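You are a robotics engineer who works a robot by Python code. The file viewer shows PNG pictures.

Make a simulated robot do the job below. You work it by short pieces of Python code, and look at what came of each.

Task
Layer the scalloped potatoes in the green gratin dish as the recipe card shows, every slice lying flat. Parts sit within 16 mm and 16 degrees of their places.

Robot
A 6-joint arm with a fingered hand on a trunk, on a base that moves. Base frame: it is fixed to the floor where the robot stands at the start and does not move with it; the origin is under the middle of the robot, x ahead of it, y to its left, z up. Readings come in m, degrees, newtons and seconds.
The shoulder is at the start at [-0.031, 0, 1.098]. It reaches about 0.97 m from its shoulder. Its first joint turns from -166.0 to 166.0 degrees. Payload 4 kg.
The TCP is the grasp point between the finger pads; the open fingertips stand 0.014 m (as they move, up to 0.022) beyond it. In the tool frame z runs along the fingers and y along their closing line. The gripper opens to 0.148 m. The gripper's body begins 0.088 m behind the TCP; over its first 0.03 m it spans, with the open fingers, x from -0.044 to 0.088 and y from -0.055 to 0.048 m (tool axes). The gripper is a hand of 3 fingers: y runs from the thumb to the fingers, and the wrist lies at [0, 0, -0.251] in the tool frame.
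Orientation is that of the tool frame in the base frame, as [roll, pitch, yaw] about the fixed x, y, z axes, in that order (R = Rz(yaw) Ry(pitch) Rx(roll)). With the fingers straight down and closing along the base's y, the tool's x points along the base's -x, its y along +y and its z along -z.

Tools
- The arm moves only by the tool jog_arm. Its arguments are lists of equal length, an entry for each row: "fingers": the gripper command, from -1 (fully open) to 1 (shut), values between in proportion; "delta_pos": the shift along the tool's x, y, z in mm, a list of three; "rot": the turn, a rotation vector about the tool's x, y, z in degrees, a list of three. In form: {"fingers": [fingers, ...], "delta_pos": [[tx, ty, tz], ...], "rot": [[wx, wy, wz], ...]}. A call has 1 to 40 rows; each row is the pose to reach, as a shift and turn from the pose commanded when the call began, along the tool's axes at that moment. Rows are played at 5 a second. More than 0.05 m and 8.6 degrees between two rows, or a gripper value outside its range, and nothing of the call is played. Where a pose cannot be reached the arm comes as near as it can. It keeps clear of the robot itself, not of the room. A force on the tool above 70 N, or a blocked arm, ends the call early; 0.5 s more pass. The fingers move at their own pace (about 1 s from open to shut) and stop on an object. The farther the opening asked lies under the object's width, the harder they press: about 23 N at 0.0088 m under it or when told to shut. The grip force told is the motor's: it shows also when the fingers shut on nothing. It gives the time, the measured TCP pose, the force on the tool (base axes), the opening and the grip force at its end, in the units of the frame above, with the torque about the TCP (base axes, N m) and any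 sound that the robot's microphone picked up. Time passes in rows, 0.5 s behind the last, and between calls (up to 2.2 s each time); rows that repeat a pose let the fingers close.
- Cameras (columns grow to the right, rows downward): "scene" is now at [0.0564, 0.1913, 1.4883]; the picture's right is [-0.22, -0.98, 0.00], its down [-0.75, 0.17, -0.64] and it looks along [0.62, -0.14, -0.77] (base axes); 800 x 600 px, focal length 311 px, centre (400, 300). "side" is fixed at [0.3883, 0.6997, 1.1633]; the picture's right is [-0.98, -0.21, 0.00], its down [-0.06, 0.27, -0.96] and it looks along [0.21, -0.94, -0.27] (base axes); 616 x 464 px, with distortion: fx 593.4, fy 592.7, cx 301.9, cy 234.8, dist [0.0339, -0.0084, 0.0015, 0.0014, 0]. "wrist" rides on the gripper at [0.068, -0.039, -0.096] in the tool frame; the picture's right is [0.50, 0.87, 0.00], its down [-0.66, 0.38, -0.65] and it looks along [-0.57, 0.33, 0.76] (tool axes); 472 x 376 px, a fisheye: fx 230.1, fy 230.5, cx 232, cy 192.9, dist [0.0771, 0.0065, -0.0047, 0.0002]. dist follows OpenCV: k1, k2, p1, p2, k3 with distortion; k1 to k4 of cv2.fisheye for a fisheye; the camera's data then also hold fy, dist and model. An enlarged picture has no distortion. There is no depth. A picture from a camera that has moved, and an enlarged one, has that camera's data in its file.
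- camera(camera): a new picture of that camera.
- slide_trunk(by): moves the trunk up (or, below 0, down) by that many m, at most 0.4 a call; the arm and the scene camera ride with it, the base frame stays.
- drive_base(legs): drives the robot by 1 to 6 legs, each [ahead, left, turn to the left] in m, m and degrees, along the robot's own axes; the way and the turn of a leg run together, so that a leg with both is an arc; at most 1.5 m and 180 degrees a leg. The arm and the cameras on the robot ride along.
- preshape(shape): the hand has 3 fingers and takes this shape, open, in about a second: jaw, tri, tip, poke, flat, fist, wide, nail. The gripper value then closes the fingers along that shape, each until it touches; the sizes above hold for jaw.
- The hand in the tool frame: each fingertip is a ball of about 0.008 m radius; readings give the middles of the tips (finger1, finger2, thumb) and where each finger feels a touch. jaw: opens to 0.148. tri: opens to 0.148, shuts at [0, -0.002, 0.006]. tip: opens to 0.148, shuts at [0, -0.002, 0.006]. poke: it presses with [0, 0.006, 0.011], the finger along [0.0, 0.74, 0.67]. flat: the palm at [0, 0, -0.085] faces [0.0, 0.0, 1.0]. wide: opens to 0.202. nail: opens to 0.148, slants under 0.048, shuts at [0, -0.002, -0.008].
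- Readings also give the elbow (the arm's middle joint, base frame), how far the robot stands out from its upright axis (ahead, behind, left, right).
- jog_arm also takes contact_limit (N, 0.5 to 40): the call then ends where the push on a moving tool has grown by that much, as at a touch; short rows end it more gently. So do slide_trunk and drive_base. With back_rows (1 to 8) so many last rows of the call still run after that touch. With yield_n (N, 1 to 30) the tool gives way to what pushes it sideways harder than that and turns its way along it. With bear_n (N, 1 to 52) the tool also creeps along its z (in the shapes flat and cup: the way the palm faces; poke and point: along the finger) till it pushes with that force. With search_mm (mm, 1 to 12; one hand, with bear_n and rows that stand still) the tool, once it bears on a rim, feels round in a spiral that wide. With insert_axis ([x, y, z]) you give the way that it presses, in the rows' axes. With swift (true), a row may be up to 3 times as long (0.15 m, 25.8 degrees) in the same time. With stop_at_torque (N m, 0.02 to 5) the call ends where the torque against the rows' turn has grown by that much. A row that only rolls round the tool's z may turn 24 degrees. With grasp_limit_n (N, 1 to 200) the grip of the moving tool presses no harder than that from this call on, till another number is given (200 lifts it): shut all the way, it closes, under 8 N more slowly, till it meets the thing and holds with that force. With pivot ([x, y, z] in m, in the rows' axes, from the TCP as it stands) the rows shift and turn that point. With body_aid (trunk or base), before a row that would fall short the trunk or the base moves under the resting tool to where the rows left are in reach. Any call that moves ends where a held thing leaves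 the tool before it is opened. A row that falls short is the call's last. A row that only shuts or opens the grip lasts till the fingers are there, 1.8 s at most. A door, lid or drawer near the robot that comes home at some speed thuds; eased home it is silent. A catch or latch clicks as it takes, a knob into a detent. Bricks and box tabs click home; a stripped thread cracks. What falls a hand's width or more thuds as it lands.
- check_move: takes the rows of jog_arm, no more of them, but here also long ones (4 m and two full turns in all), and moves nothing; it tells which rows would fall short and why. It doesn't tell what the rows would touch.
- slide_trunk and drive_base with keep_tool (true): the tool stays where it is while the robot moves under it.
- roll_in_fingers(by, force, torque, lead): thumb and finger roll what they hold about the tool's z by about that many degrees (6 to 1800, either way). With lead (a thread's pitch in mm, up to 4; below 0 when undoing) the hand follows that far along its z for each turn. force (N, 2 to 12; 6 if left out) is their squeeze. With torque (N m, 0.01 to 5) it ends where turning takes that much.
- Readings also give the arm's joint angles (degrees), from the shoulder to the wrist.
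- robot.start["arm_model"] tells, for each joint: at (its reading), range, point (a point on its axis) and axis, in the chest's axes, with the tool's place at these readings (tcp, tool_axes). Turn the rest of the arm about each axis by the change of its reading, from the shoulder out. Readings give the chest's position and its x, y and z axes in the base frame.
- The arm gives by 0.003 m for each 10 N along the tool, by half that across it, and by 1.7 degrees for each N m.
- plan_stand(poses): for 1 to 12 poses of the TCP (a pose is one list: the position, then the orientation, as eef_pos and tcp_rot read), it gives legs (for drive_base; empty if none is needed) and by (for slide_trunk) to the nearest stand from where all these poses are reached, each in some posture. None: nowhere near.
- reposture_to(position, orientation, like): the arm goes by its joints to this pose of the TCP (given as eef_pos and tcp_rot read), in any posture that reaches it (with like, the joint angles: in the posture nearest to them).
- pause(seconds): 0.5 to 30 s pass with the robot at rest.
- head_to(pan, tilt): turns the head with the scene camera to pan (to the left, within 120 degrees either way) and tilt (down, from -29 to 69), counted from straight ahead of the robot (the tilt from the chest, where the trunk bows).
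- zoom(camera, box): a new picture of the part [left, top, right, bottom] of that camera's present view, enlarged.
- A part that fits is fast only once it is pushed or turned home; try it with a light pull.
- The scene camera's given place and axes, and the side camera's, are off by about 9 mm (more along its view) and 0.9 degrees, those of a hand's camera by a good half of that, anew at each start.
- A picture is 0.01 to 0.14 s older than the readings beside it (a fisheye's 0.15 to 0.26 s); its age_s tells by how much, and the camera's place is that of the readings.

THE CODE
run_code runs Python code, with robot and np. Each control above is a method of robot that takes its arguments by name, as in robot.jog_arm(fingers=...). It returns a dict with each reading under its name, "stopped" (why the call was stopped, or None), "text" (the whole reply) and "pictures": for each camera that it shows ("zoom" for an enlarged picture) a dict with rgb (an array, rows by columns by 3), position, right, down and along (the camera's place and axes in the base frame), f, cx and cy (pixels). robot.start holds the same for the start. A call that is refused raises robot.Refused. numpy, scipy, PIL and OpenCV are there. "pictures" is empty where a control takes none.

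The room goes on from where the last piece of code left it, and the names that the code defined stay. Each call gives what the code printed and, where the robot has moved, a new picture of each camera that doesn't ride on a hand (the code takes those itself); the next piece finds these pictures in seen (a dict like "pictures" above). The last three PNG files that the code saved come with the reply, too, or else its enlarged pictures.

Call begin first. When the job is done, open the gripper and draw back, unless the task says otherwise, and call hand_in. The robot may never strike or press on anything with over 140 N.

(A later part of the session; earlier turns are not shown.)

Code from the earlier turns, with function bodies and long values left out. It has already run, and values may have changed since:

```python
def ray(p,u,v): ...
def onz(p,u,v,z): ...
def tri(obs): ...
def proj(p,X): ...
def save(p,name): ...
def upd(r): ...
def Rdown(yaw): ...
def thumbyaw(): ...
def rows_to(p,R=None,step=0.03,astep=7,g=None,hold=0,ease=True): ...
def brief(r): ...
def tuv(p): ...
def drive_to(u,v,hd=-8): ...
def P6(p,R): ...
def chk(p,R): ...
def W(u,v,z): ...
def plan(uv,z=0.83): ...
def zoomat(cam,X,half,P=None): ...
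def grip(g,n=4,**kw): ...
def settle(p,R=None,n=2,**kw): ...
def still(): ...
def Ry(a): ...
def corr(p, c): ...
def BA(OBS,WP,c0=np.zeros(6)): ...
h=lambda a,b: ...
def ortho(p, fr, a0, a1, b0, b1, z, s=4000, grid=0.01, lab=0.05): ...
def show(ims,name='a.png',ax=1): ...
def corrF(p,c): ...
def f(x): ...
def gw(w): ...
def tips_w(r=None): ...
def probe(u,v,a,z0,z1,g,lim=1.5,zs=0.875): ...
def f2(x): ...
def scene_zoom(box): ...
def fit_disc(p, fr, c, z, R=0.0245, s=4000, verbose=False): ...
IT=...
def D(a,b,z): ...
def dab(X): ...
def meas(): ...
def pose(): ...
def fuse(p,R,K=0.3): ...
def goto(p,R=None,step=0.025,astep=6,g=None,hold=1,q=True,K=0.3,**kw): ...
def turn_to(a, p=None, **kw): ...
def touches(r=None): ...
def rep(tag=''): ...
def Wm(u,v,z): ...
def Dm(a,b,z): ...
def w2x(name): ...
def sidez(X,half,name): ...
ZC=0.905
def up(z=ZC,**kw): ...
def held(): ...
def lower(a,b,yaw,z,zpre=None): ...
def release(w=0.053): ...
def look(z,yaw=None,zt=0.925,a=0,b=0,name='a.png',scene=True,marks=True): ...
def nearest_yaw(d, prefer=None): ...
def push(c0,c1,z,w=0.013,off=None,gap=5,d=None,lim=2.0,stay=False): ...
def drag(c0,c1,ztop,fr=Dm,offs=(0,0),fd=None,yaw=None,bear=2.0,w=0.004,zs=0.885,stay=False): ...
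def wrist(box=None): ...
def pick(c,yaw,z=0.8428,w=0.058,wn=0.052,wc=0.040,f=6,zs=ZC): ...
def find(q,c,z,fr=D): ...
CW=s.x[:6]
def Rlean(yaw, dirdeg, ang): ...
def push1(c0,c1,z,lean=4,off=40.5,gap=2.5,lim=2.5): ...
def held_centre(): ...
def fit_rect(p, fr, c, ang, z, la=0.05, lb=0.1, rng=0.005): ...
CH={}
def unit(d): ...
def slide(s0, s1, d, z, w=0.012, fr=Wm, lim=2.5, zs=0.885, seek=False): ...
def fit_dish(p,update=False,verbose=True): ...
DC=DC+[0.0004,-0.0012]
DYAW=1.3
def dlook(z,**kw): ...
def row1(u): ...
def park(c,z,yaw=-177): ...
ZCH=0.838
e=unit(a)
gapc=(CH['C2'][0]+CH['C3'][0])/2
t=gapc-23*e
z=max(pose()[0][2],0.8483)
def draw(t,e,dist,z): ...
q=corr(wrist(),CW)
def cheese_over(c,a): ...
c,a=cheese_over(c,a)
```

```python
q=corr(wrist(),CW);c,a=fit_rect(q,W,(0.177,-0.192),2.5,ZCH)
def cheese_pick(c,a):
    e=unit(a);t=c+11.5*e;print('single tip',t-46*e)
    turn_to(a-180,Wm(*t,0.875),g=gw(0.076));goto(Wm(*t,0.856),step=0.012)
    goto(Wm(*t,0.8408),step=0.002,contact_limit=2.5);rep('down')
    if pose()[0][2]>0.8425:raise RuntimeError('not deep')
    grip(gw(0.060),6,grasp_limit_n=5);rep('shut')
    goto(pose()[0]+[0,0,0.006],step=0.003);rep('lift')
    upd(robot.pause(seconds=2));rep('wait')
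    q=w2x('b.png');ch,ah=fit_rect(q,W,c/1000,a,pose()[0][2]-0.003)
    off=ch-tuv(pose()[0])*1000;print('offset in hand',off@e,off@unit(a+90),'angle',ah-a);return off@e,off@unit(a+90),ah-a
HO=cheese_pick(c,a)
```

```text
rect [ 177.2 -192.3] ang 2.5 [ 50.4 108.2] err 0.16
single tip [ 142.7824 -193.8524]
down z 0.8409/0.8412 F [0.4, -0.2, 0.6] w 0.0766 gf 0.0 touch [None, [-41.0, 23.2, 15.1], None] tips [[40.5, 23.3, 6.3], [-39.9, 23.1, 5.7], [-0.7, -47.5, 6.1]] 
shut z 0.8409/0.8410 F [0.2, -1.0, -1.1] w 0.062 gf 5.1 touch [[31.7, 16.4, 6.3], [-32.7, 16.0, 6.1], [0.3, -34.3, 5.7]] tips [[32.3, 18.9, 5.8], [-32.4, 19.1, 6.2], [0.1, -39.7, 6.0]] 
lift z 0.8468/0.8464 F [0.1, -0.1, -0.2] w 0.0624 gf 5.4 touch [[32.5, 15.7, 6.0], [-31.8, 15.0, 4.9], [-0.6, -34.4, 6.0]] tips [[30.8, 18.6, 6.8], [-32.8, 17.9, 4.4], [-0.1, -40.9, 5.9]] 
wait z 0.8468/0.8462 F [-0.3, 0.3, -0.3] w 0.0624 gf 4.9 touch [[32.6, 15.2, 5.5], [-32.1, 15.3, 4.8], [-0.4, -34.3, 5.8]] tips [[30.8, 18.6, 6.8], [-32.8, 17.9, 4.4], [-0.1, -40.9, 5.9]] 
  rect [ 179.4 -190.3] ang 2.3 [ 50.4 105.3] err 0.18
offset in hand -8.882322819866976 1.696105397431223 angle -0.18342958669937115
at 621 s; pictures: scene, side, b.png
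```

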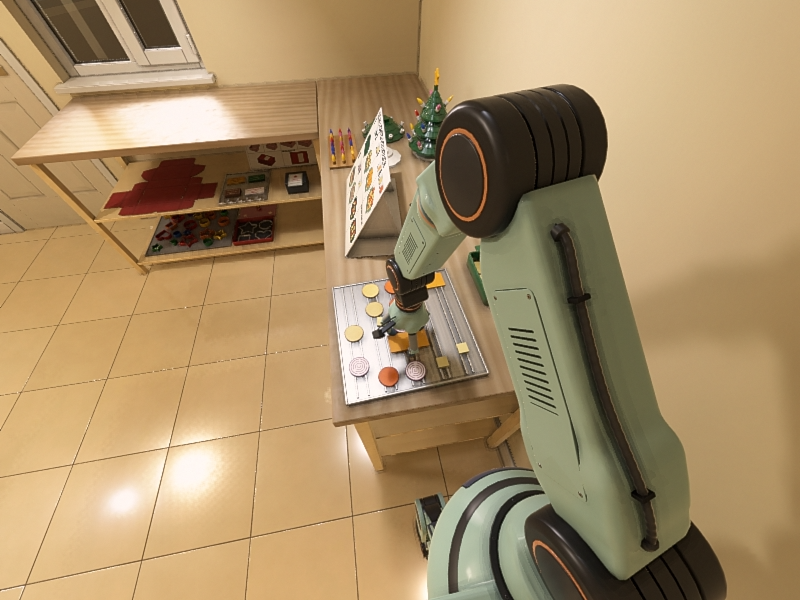

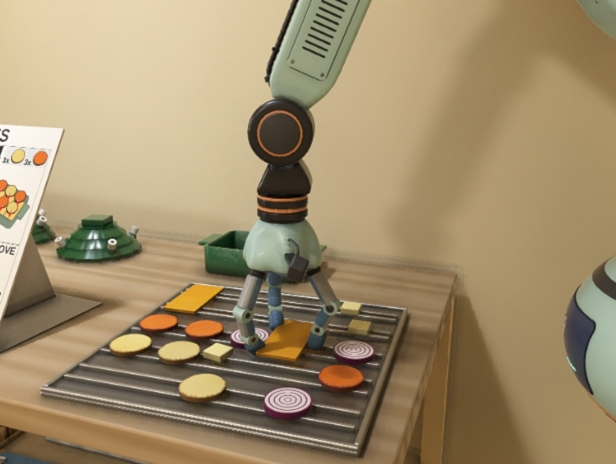

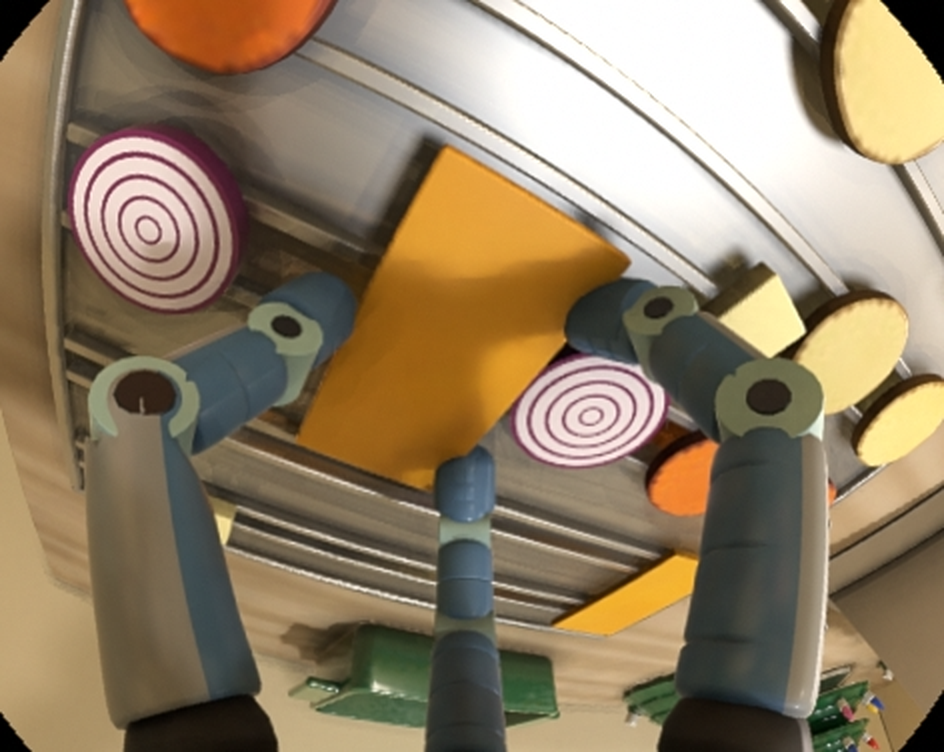

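```python
up(step=0.015);assert held()
turn_to(-180+DYAW+0.2,Dm(42,0,ZC),step=0.02);assert held()
goto(Dm(42,0,0.885),step=0.012);still();q=corr(wrist(),CW)
ch,ah=fit_rect(q,D,(0.033,0),0,pose()[0][2]-0.003);sh=fit_dish(q)
assert abs(ch[1]-sh[1])<4 and abs(ah)<3
goto(Dm(42,0,0.8545),step=0.003,contact_limit=2.5);rep('low')
release(0.071)
L,sh=dlook(0.838,a=10)
c,a=fit_rect(L[0],D,(0.033,0),0,0.838)
```

```text
rect [32.4  0.4] ang 0.0 [ 50.  100.8] err 0.16
  dish shift [-2.1  0. ] turn 0.34 n 51 err 0.30
low z 0.8544/0.8541 F [-0.7, -0.6, 0.3] w 0.0623 gf 4.9 touch [[31.5, 15.2, 6.1], [-31.6, 15.0, 5.1], [0.0, -35.0, 5.5]] tips [[30.8, 18.6, 6.8], [-32.8, 17.9, 4.4], [-0.1, -40.9, 5.9]] 
open z 0.8544/0.8546 F [-2.6, -0.7, -0.3] w 0.0671 gf 0.1 touch [[55.2, 27.6, -16.0], [-55.2, 27.8, -15.3], None] tips [[32.3, 19.7, 5.2], [-32.8, 20.8, 4.5], [0.2, -44.2, 6.0]] 
  dish shift [-1.1  1.3] turn 0.01 n 101 err 0.28
  dish shift [-2.5  0.2] turn 0.11 n 60 err 0.16
  rect [30.3  3. ] ang 0.5 [ 49.3 100.8] err 0.12
at 638 s; pictures: scene, side, a.png
```

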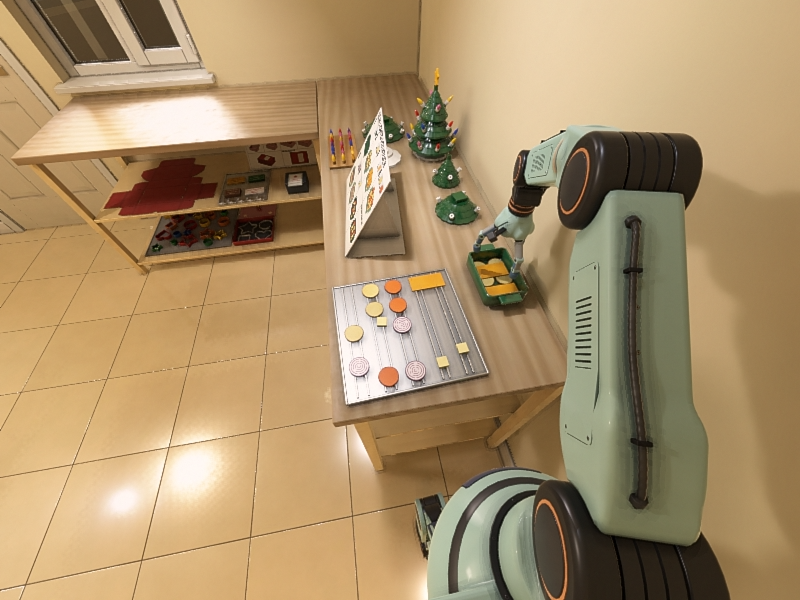

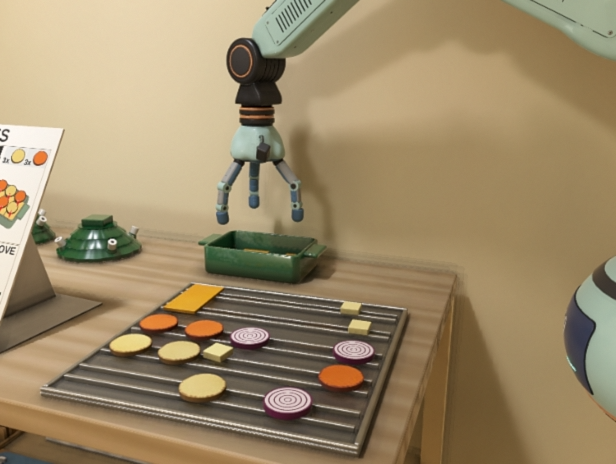

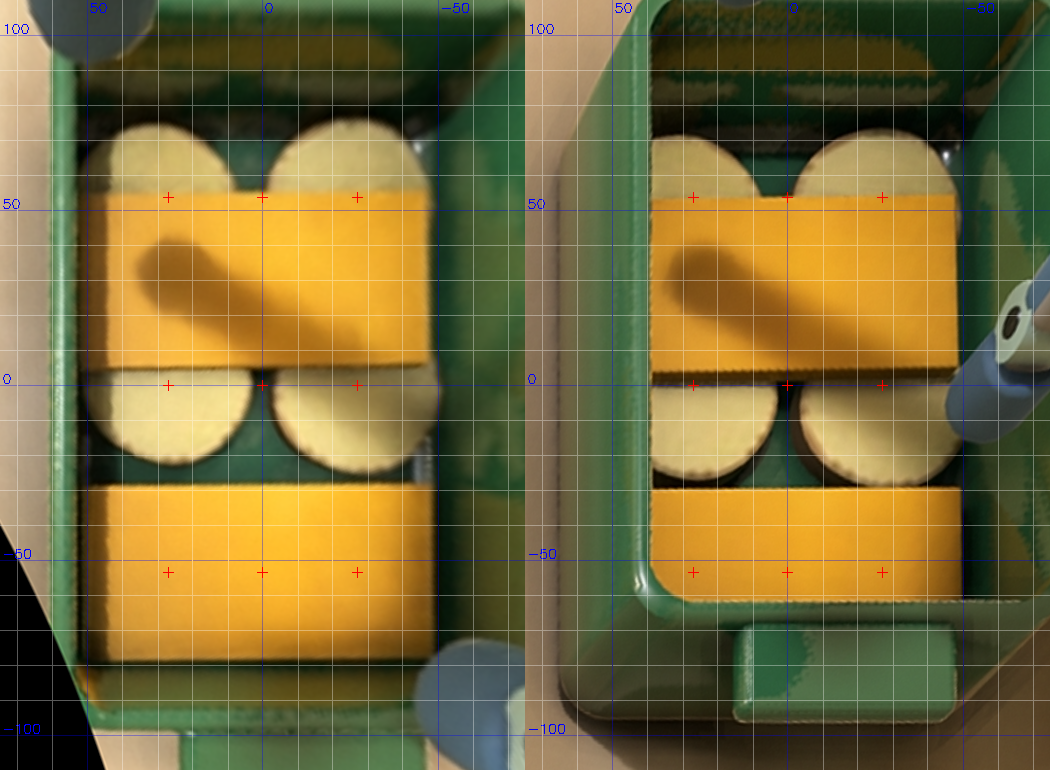

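```python
slide((-9.5,1),(56.5-25-5.5-7.5,0),DYAW,0.8494,w=0.0065,fr=Dm)
L,sh=dlook(0.838,a=0)
c,a=fit_rect(L[0],D,(0.056,0.001),0,0.838);fit_rect(L[0],D,(-0.055,0),0,0.838)
```

```text
down z 0.8491/0.8483 F [-0.8, 0.0, 0.1] w 0.0076 gf 0.0 touch None tips [[9.5, 4.6, 4.8], [-9.9, 6.0, 5.0], [-0.5, -12.0, 6.5]] 
pushed z 0.8496/0.8500 F [-0.8, 0.4, 0.5] w 0.0076 gf 0.1 touch None tips [[9.5, 4.6, 4.8], [-10.7, 4.8, 6.5], [-0.5, -12.0, 6.5]] 
  dish shift [ 1.9 -1.8] turn -0.07 n 101 err 0.41
  dish shift [-2.4  0.2] turn 0.05 n 54 err 0.08
  rect [57.3  1.1] ang 1.3 [ 50.3 101.4] err 0.16
  rect [-52.7  -0. ] ang 0.5 [ 50.2 102.8] err 0.17
at 650 s; pictures: scene, side, a.png
```

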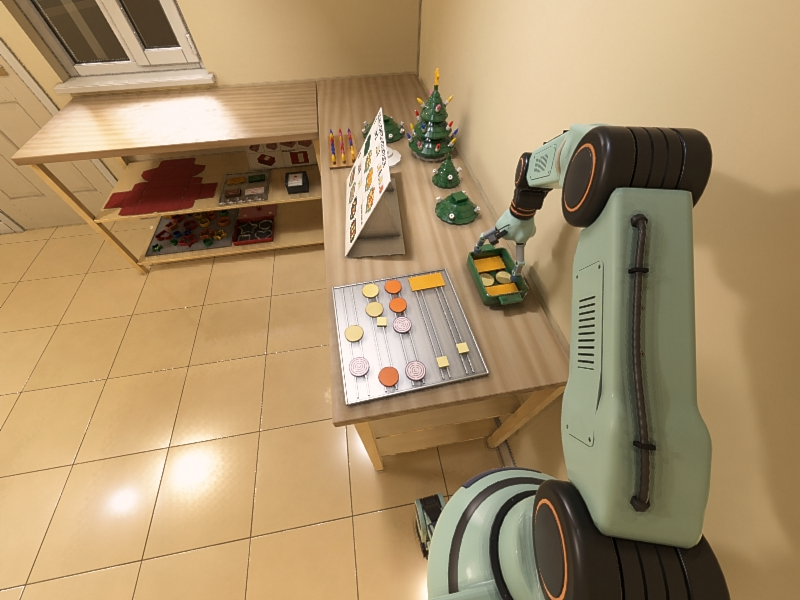

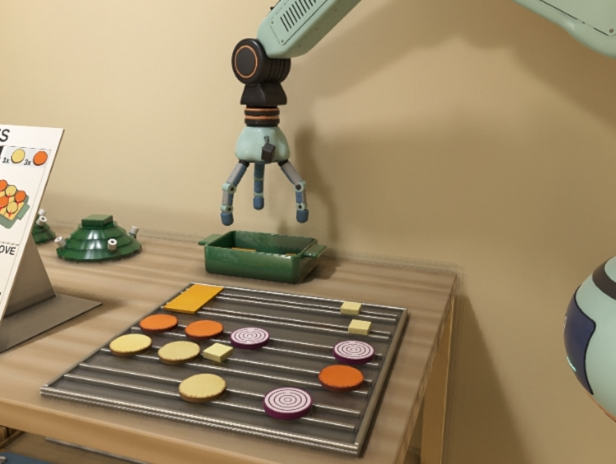

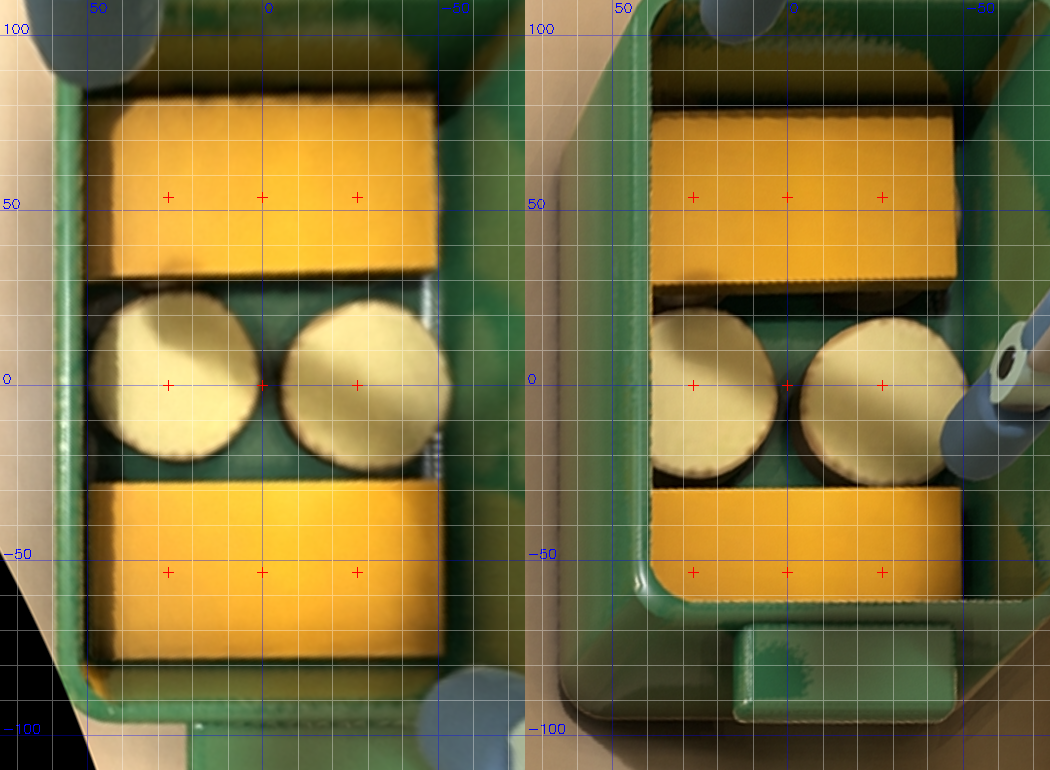

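```python
c,a=CH['C3'];e=unit(a);t=c+(25+10.5-23)*e
up(ZC);turn_to(a-180,Wm(*t,ZC),g=gw(0.076));goto(Wm(*t,0.860),step=0.015)
goto(Wm(*t,0.8483),step=0.0015,contact_limit=2.0);rep('down')
z=max(pose()[0][2],0.8483);assert z<0.8505
draw(t,e,181.7+3.5,z)
q=corr(wrist(),CW);c,a=fit_rect(q,W,(c-182*e)/1000,a,ZCH)
assert abs(c[0]-181.5)<3
e=unit(a+90);tg=np.array([174,-191.5])
slide(c-e*(50+7+9+4),tg-e*(50+7+7.5),a+90,0.8490)
turn_to(-177,Wm(186,-191,0.89),g=gw(0.076));still()
q=corr(wrist(),CW);c,a=fit_rect(q,W,(0.176,-0.192),a,ZCH)
show(ortho(q,W,0.08,0.30,-0.30,-0.1,0.838,3000),'c.png')
```

```text
down z 0.8483/0.8482 F [0.0, 0.1, 0.2] w 0.076 gf 0.0 touch None tips [[40.0, 23.1, 6.2], [-40.3, 23.3, 6.1], [0.2, -47.1, 6.4]] 
Traceback (most recent call last):
  File "code62", line 5, in <module>
    draw(t,e,181.7+3.5,z)
    ~~~~^^^^^^^^^^^^^^^^^
  File "code57", line 3, in draw
    r=goto(Wm(*(t-dist*e),z),step=0.004,contact_limit=2.5)
  File "code29", line 21, in goto
    r=upd(robot.jog_arm(fingers=[float(ST['g'])]*len(ts),delta_pos=[(d*t).tolist() for t in ts],rot=[(w*t).tolist() for t in ts],**kw))
          ~~~~~~~~~~~~~^^^^^^^^^^^^^^^^^^^^^^^^^^^^^^^^^^^^^^^^^^^^^^^^^^^^^^^^^^^^^^^^^^^^^^^^^^^^^^^^^^^^^^^^^^^^^^^^^^^^^^^^^^^^^^^
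Refused: fingers must be a list of 1 to 40 entries
at 658 s; pictures: scene, side
```

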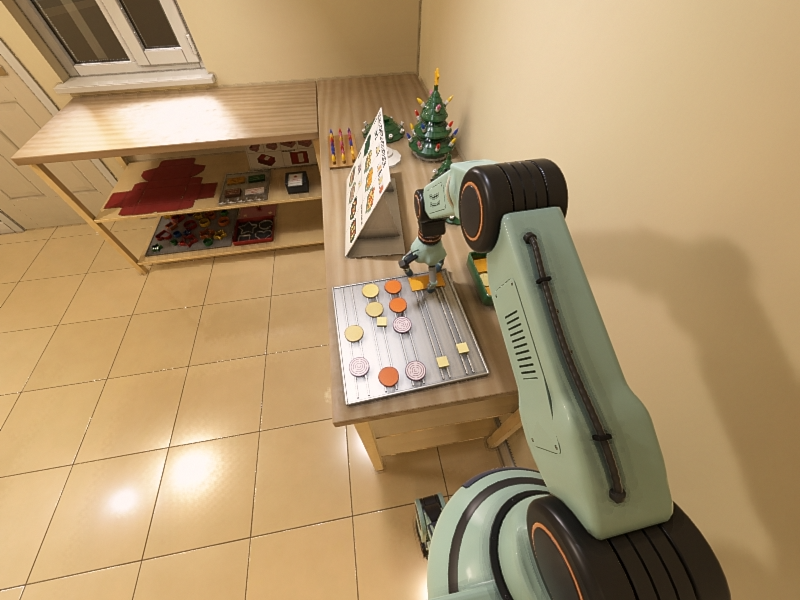

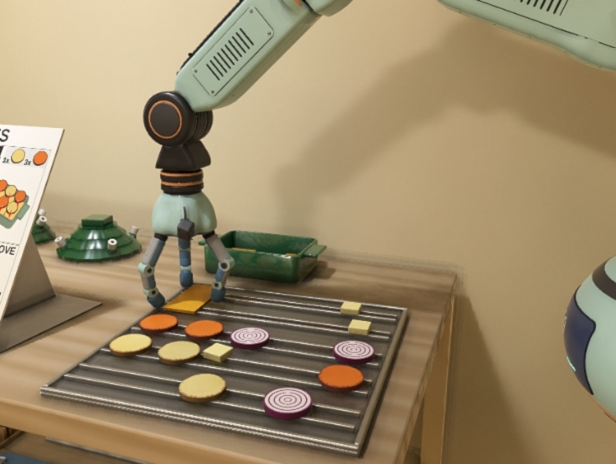

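```python
goto(Wm(*(t-80*e),z),step=0.004,contact_limit=2.5);rep('half')
draw(t,e,181.7+3.5,z)
q=corr(wrist(),CW);c,a=fit_rect(q,W,(c-182*e)/1000,a,ZCH)
assert abs(c[0]-181.5)<3
e=unit(a+90);tg=np.array([174,-191.5])
slide(c-e*(50+7+9+4),tg-e*(50+7+7.5),a+90,0.8490)
turn_to(-177,Wm(186,-191,0.89),g=gw(0.076));still()
q=corr(wrist(),CW);c,a=fit_rect(q,W,(0.176,-0.192),a,ZCH)
show(ortho(q,W,0.08,0.30,-0.30,-0.1,0.838,3000),'c.png')
```

```text
half z 0.8484/0.8486 F [0.5, -0.1, 0.6] w 0.0761 gf 0.1 touch None tips [[40.0, 23.1, 6.2], [-40.3, 23.3, 6.1], [0.2, -47.1, 6.4]] 
drawn z 0.8481/0.8475 F [-0.1, 0.7, 0.3] w 0.0762 gf 0.0 touch None tips [[40.0, 23.8, 6.4], [-40.3, 23.3, 6.1], [0.2, -47.1, 6.4]] 
  rect [ 182.2 -288.8] ang 2.1 [ 49.7 100.2] err 0.11
down z 0.8492/0.8497 F [0.2, 1.1, 0.0] w 0.0115 gf 0.0 touch None tips [[11.9, 7.8, 5.8], [-11.3, 6.6, 6.2], [0.0, -14.6, 6.0]] 
pushed z 0.8489/0.8487 F [-0.3, 0.5, 0.4] w 0.0114 gf 0.1 touch None tips [[11.9, 7.8, 5.8], [-11.3, 6.6, 6.2], [0.0, -14.6, 6.0]] 
  rect [ 179.8 -191.1] ang 2.5 [ 50.3 104.9] err 0.11
at 688 s; pictures: scene, side, c.png
```

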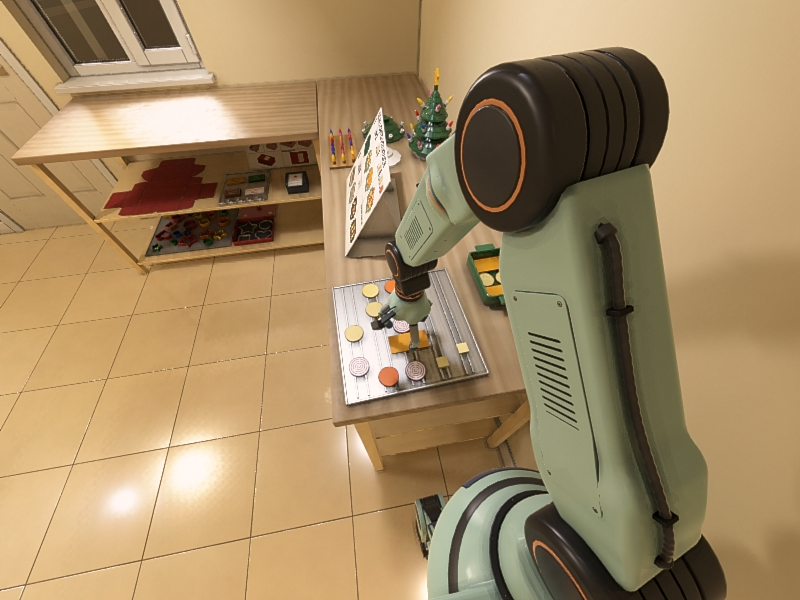

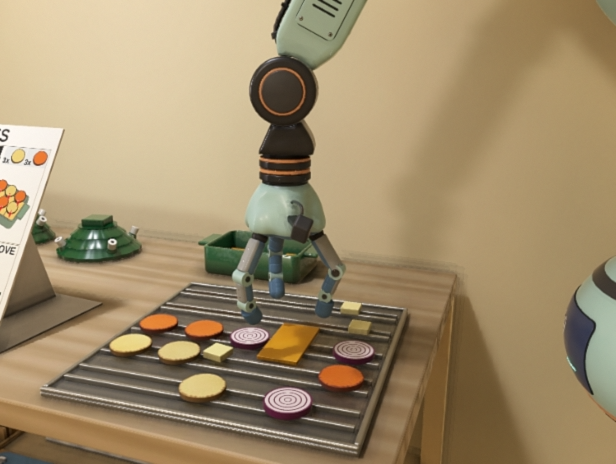

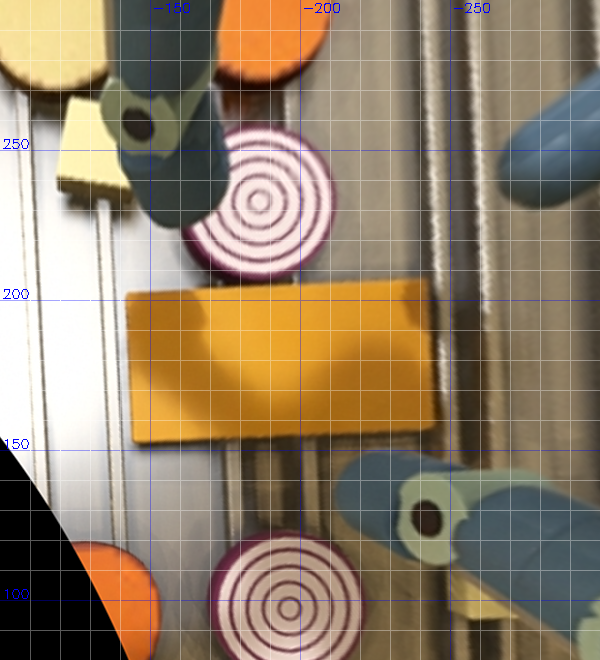

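```python
HO=cheese_pick(np.array([179.8,-192.6]),a)
up(step=0.015);assert held()
turn_to(-180+DYAW+0.6-HO[2],Dm(10,0,ZC),step=0.02);assert held()
goto(Dm(10,0,0.875),step=0.012);goto(Dm(10,0,0.8565),step=0.003,contact_limit=2.5);rep('low');still()
q=w2x('b.png')
ch,ah=fit_rect(q,D,(0.001,0),0,pose()[0][2]-0.003);sh=fit_dish(q)
fit_rect(q,D,(0.055,0.001),1,0.838);fit_rect(q,D,(-0.055,0),0,0.838)
show([ortho(q,D,-0.11,0.11,-0.075,0.075,z,3500) for z in (0.838,pose()[0][2]-0.003)])
```

```text
single tip [ 145.3339 -194.1282]
t 692.9 pos [0.5578, 0.0356, 0.8424] rot [180.0, 0.0, 84.5] F [-0.3, -0.7, 0.8] w 0.076 gf 0.1 stop stopped in row 8: the force on the tool changed by as much as was asked; the commanded pose now lies on the row's line, as far along as the tool got
down z 0.8424/0.8424 F [-0.3, -0.7, 0.8] w 0.076 gf 0.1 touch [None, [-41.3, 21.0, 15.1], None] tips [[40.2, 23.5, 5.9], [-39.8, 23.1, 5.9], [0.3, -47.0, 6.2]] 
shut z 0.8424/0.8422 F [0.2, 0.2, 0.3] w 0.0648 gf 5.0 touch [[33.1, 13.8, 5.4], [-33.1, 14.6, 5.1], [0.7, -36.3, 5.9]] tips [[33.0, 20.5, 4.7], [-32.9, 19.9, 5.0], [0.6, -42.1, 6.4]] 
lift z 0.8480/0.8472 F [0.0, 0.4, 0.3] w 0.0648 gf 5.3 touch [[32.2, 12.7, 5.6], [-34.5, 14.2, 6.4], [0.5, -36.3, 6.7]] tips [[33.3, 18.8, 5.8], [-33.6, 19.7, 5.4], [0.6, -42.1, 6.4]] 
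wait z 0.8480/0.8470 F [0.5, 0.5, -0.3] w 0.0648 gf 5.2 touch [[33.6, 13.2, 5.9], [-34.3, 13.7, 6.2], [0.0, -37.0, 6.0]] tips [[33.3, 18.8, 5.8], [-33.6, 19.7, 5.4], [0.6, -42.1, 6.4]] 
  rect [ 180.4 -191.7] ang 2.3 [ 51. 102.] err 0.13
offset in hand -11.274325454125485 1.229285535456191 angle -0.2729460712092844
t 707.9 pos [0.6777, -0.2746, 0.8574] rot [179.6, 0.0, 84.4] F [-0.5, -1.7, -0.6] w 0.0648 gf 5.0 stop stopped in row 7: the force on the tool changed by as much as was asked; the commanded pose now lies on the row's line, as far along as the tool got
low z 0.8574/0.8574 F [-0.5, -1.7, -0.6] w 0.0648 gf 5.0 touch [[31.7, 13.0, 4.8], [-33.8, 12.5, 5.1], [-0.4, -36.8, 6.2]] tips [[31.9, 18.8, 4.9], [-33.7, 19.8, 5.1], [0.6, -42.1, 6.4]] 
  rect [-0.2 -2.3] ang 0.5 [ 50.5 101.3] err 0.11
  dish shift [ 1.7 -2.2] turn -0.05 n 64 err 0.57
  rect [58.1  1.8] ang 1.4 [ 47.5 101.7] err 0.31
  rect [-53.9  -2.2] ang 0.3 [49.6 99.9] err 0.14
at 708 s; pictures: scene, side, b.png, a.png
```

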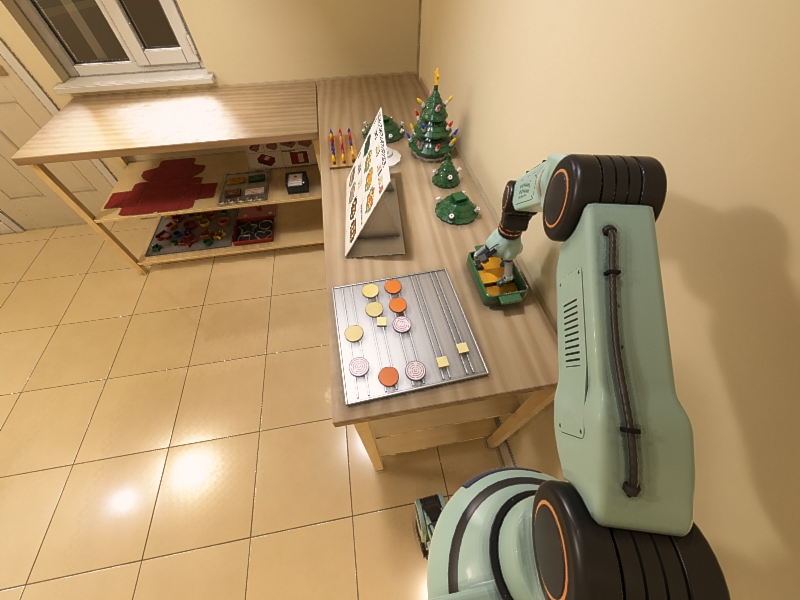

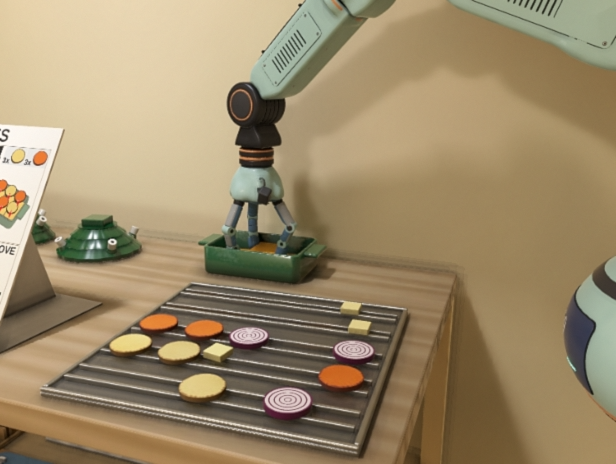

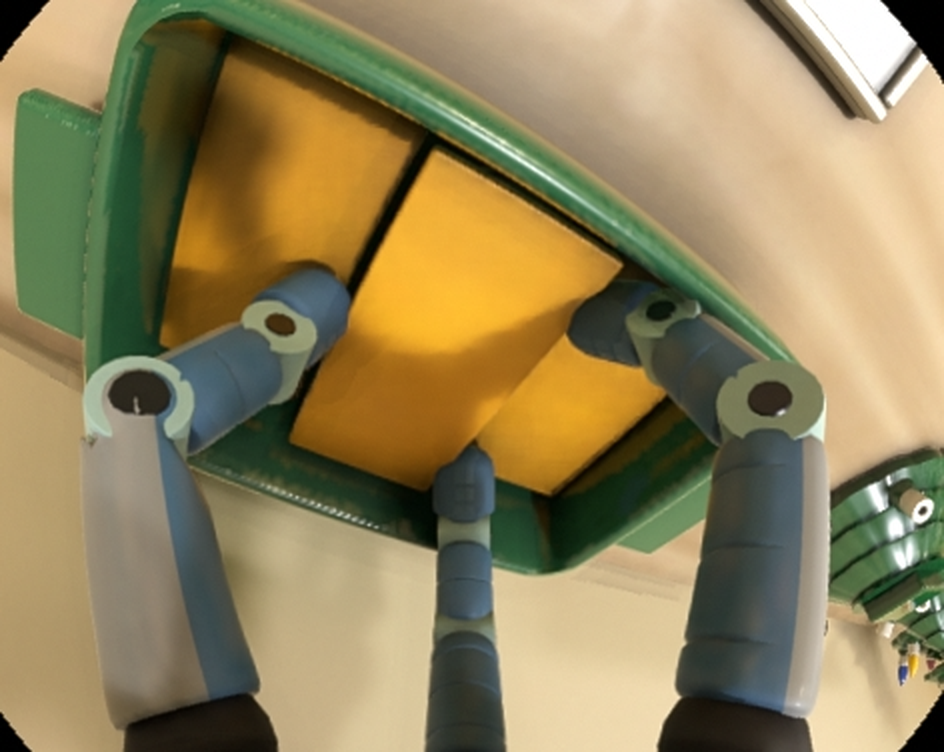

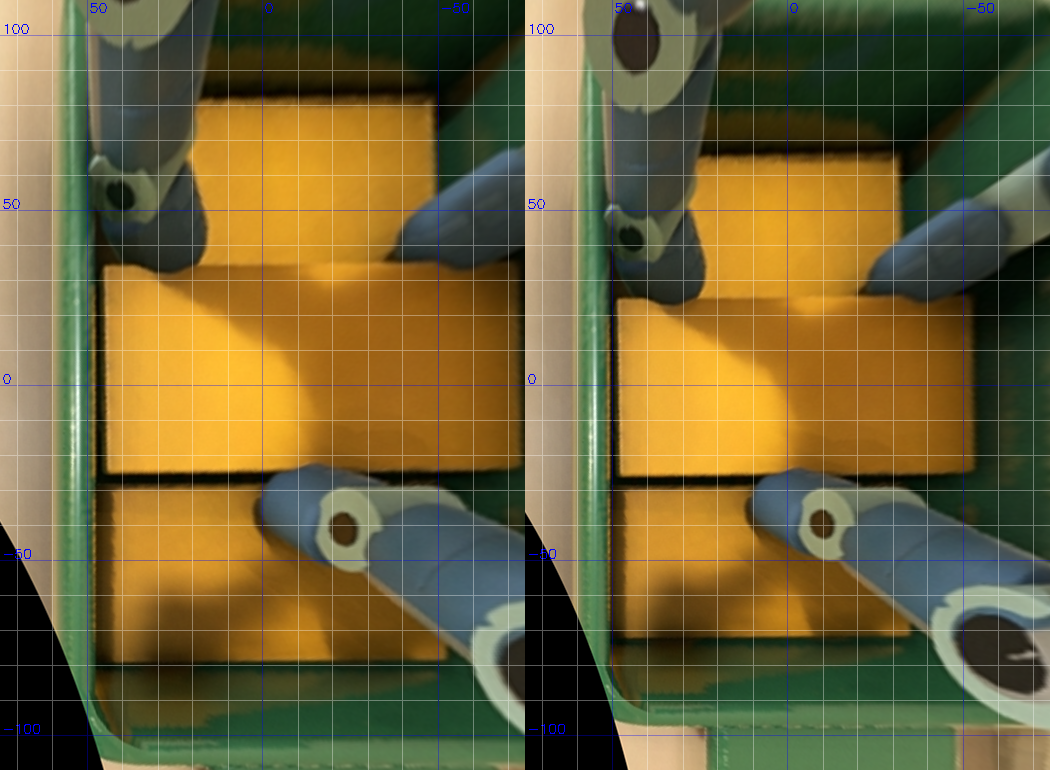

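```python
goto(Dm(13.5,-1.3,0.8565),step=0.0015,contact_limit=3);rep('shifted')
release(0.071)
L,sh=dlook(0.838,a=0)
for c_ in (-0.055,0.0,0.056):fit_rect(L[0],D,(c_,0),0,0.838)
```

```text
shifted z 0.8571/0.8585 F [-0.1, -1.1, 0.2] w 0.0646 gf 4.9 touch [[32.5, 13.0, 6.0], [-34.8, 12.6, 5.6], [0.2, -36.9, 6.4]] tips [[32.7, 19.6, 6.1], [-34.6, 20.2, 6.3], [0.6, -42.1, 6.4]] 
open z 0.8571/0.8584 F [-2.0, 0.1, 0.5] w 0.0675 gf 0.1 touch [[55.7, 27.9, -11.7], [-55.3, 26.3, -12.0], None] tips [[33.2, 19.6, 5.5], [-34.2, 20.6, 6.1], [0.4, -44.3, 5.7]] 
  dish shift [0.7 1.1] turn -0.16 n 100 err 0.25
  dish shift [-2.3  0.2] turn 0.05 n 56 err 0.10
  rect [-52.6   2.8] ang 0.3 [ 50.  102.2] err 0.12
  rect [-0.5  2.1] ang 1.0 [ 54.2 103.8] err 0.32
  rect [56.8  3.6] ang 1.1 [ 50.  100.9] err 0.17
at 715 s; pictures: scene, side, a.png
```

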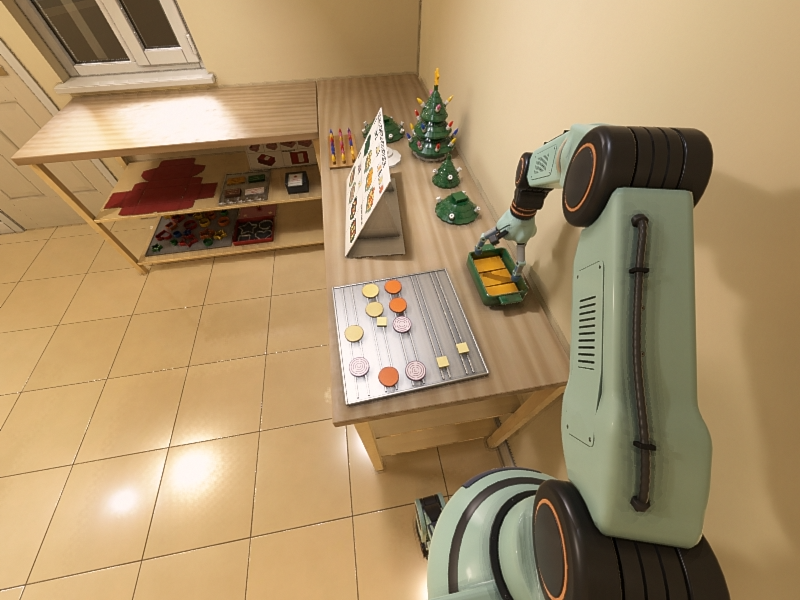

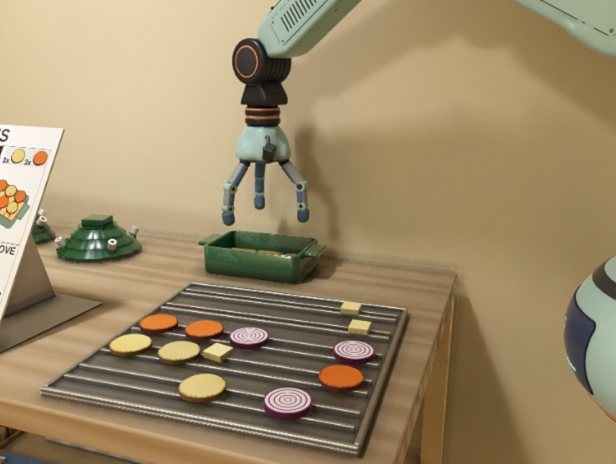

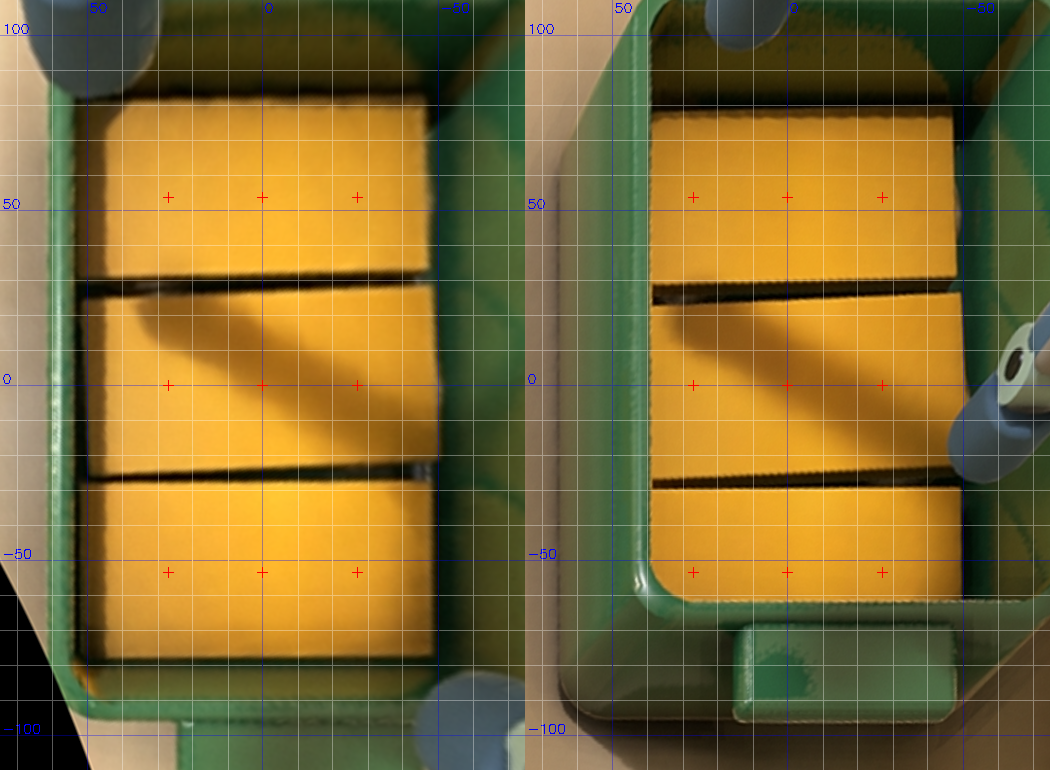

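```python
DC=DC+[0.0003,-0.0003]
pick(IT['S1'],-237)
up(step=0.02);turn_to(-150+DYAW,Dm(28,-17,ZC));goto(Dm(28,-17,0.868),step=0.012)
goto(Dm(28,-17,0.850),step=0.0015,contact_limit=2.0);rep('low')
ZT_=pose()[0][2];print('touch height',ZT_)
up(ZT_+0.0012,hold=0);release(0.052)
L,sh=dlook(0.845,a=0);c=find(L[0],(28,-17),0.845)
```

```text
shut z 0.8429/0.8430 F [0.1, 0.1, -0.7] w 0.0466 gf 6.1 touch [[21.5, 12.9, 5.4], [-20.3, 12.5, 6.1], [-0.2, -25.4, 5.4]] tips [[25.6, 15.1, 5.1], [-26.7, 14.8, 5.8], [0.0, -29.7, 5.9]] 
lift z 0.8509/0.8508 F [-0.3, -0.1, -0.1] w 0.0469 gf 5.6 touch [[22.6, 12.4, 6.0], [-20.9, 12.5, 5.3], [-0.7, -24.1, 5.9]] tips [[26.9, 15.1, 6.9], [-26.2, 16.1, 5.0], [0.0, -29.7, 5.9]] 
t 737.1 pos [0.6929, -0.2941, 0.8523] rot [179.7, 0.3, 112.9] F [0.7, -0.2, 0.7] w 0.0458 gf 5.7 stop stopped in row 13: the force on the tool changed by as much as was asked; the commanded pose now lies on the row's line, as far along as the tool got
low z 0.8523/0.8523 F [0.7, -0.2, 0.7] w 0.0458 gf 5.7 touch [[21.3, 13.3, 5.2], [-20.4, 12.3, 6.0], [0.4, -25.7, 6.2]] tips [[26.3, 15.8, 5.1], [-27.1, 16.2, 6.5], [0.6, -29.1, 6.6]] 
touch height 0.8522832654532183
open z 0.8534/0.8533 F [0.1, -0.4, -0.5] w 0.0519 gf 0.1 touch None tips [[30.4, 17.2, 6.7], [-29.7, 17.5, 5.8], [-0.5, -34.1, 6.3]] 
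  dish shift [ 0.4 -0.9] turn 0.13 n 99 err 0.24
  dish shift [-2.7  0.5] turn 0.05 n 54 err 0.15
  disc [ 27.4 -17.9] R 23.9 err 0.30
at 743 s; pictures: scene, side, a.png
```

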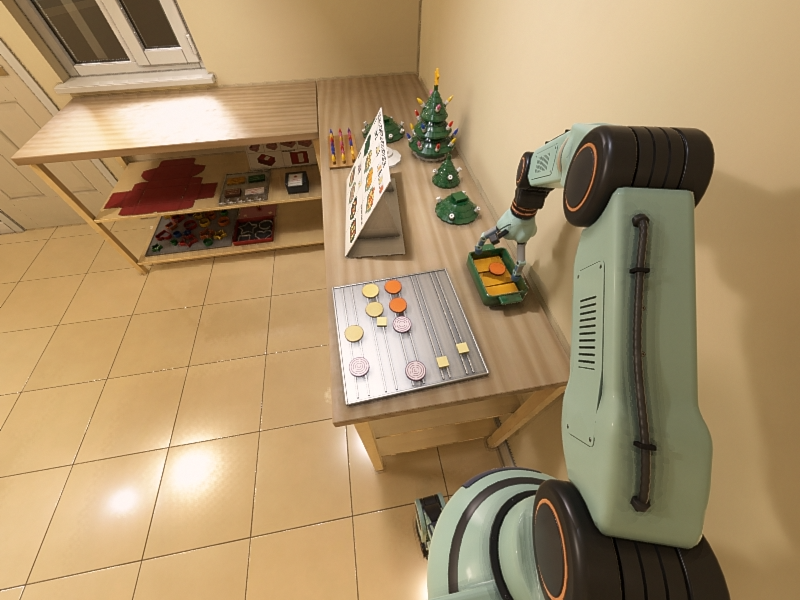

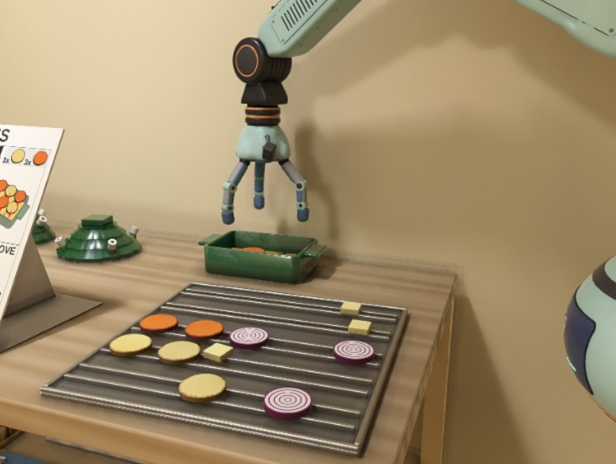

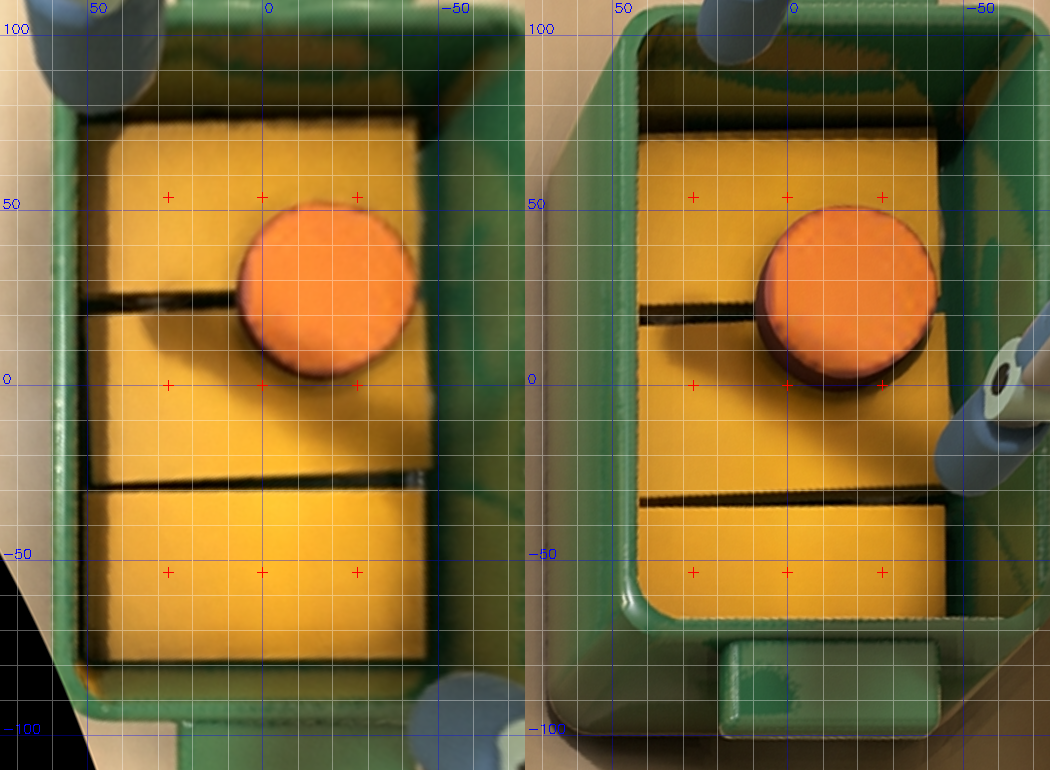

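```python
ZP2=0.8443;ZPU=0.8541
push((27.6,-17.4),(56,-28.5),ZPU,w=0.018,off=38.5,d=-36,gap=4,lim=2.5)
L,sh=dlook(ZP2,a=0);c=find(L[0],(55,-28),ZP2)
for c_ in (-0.055,0.001):fit_rect(L[0],D,(c_,0),1,0.8375,rng=0.003)
```

```text
pushed z 0.8546/0.8556 F [-0.7, -0.2, 0.4] w 0.0179 gf 0.1 touch None tips [[14.4, 7.6, 5.0], [-14.9, 9.1, 6.4], [-0.6, -17.2, 6.2]] 
  dish shift [ 0.5 -2.2] turn 0.18 n 100 err 0.27
  dish shift [-2.7  0.5] turn 0.03 n 53 err 0.12
  disc [ 54.  -29.3] R 24.8 err 0.35
  rect [-54.7  -1. ] ang 0.5 [ 50.3 102.7] err 0.18
  rect [-0.4 -1.4] ang 2.6 [ 50.4 103.7] err 0.20
at 759 s; pictures: scene, side, a.png
```

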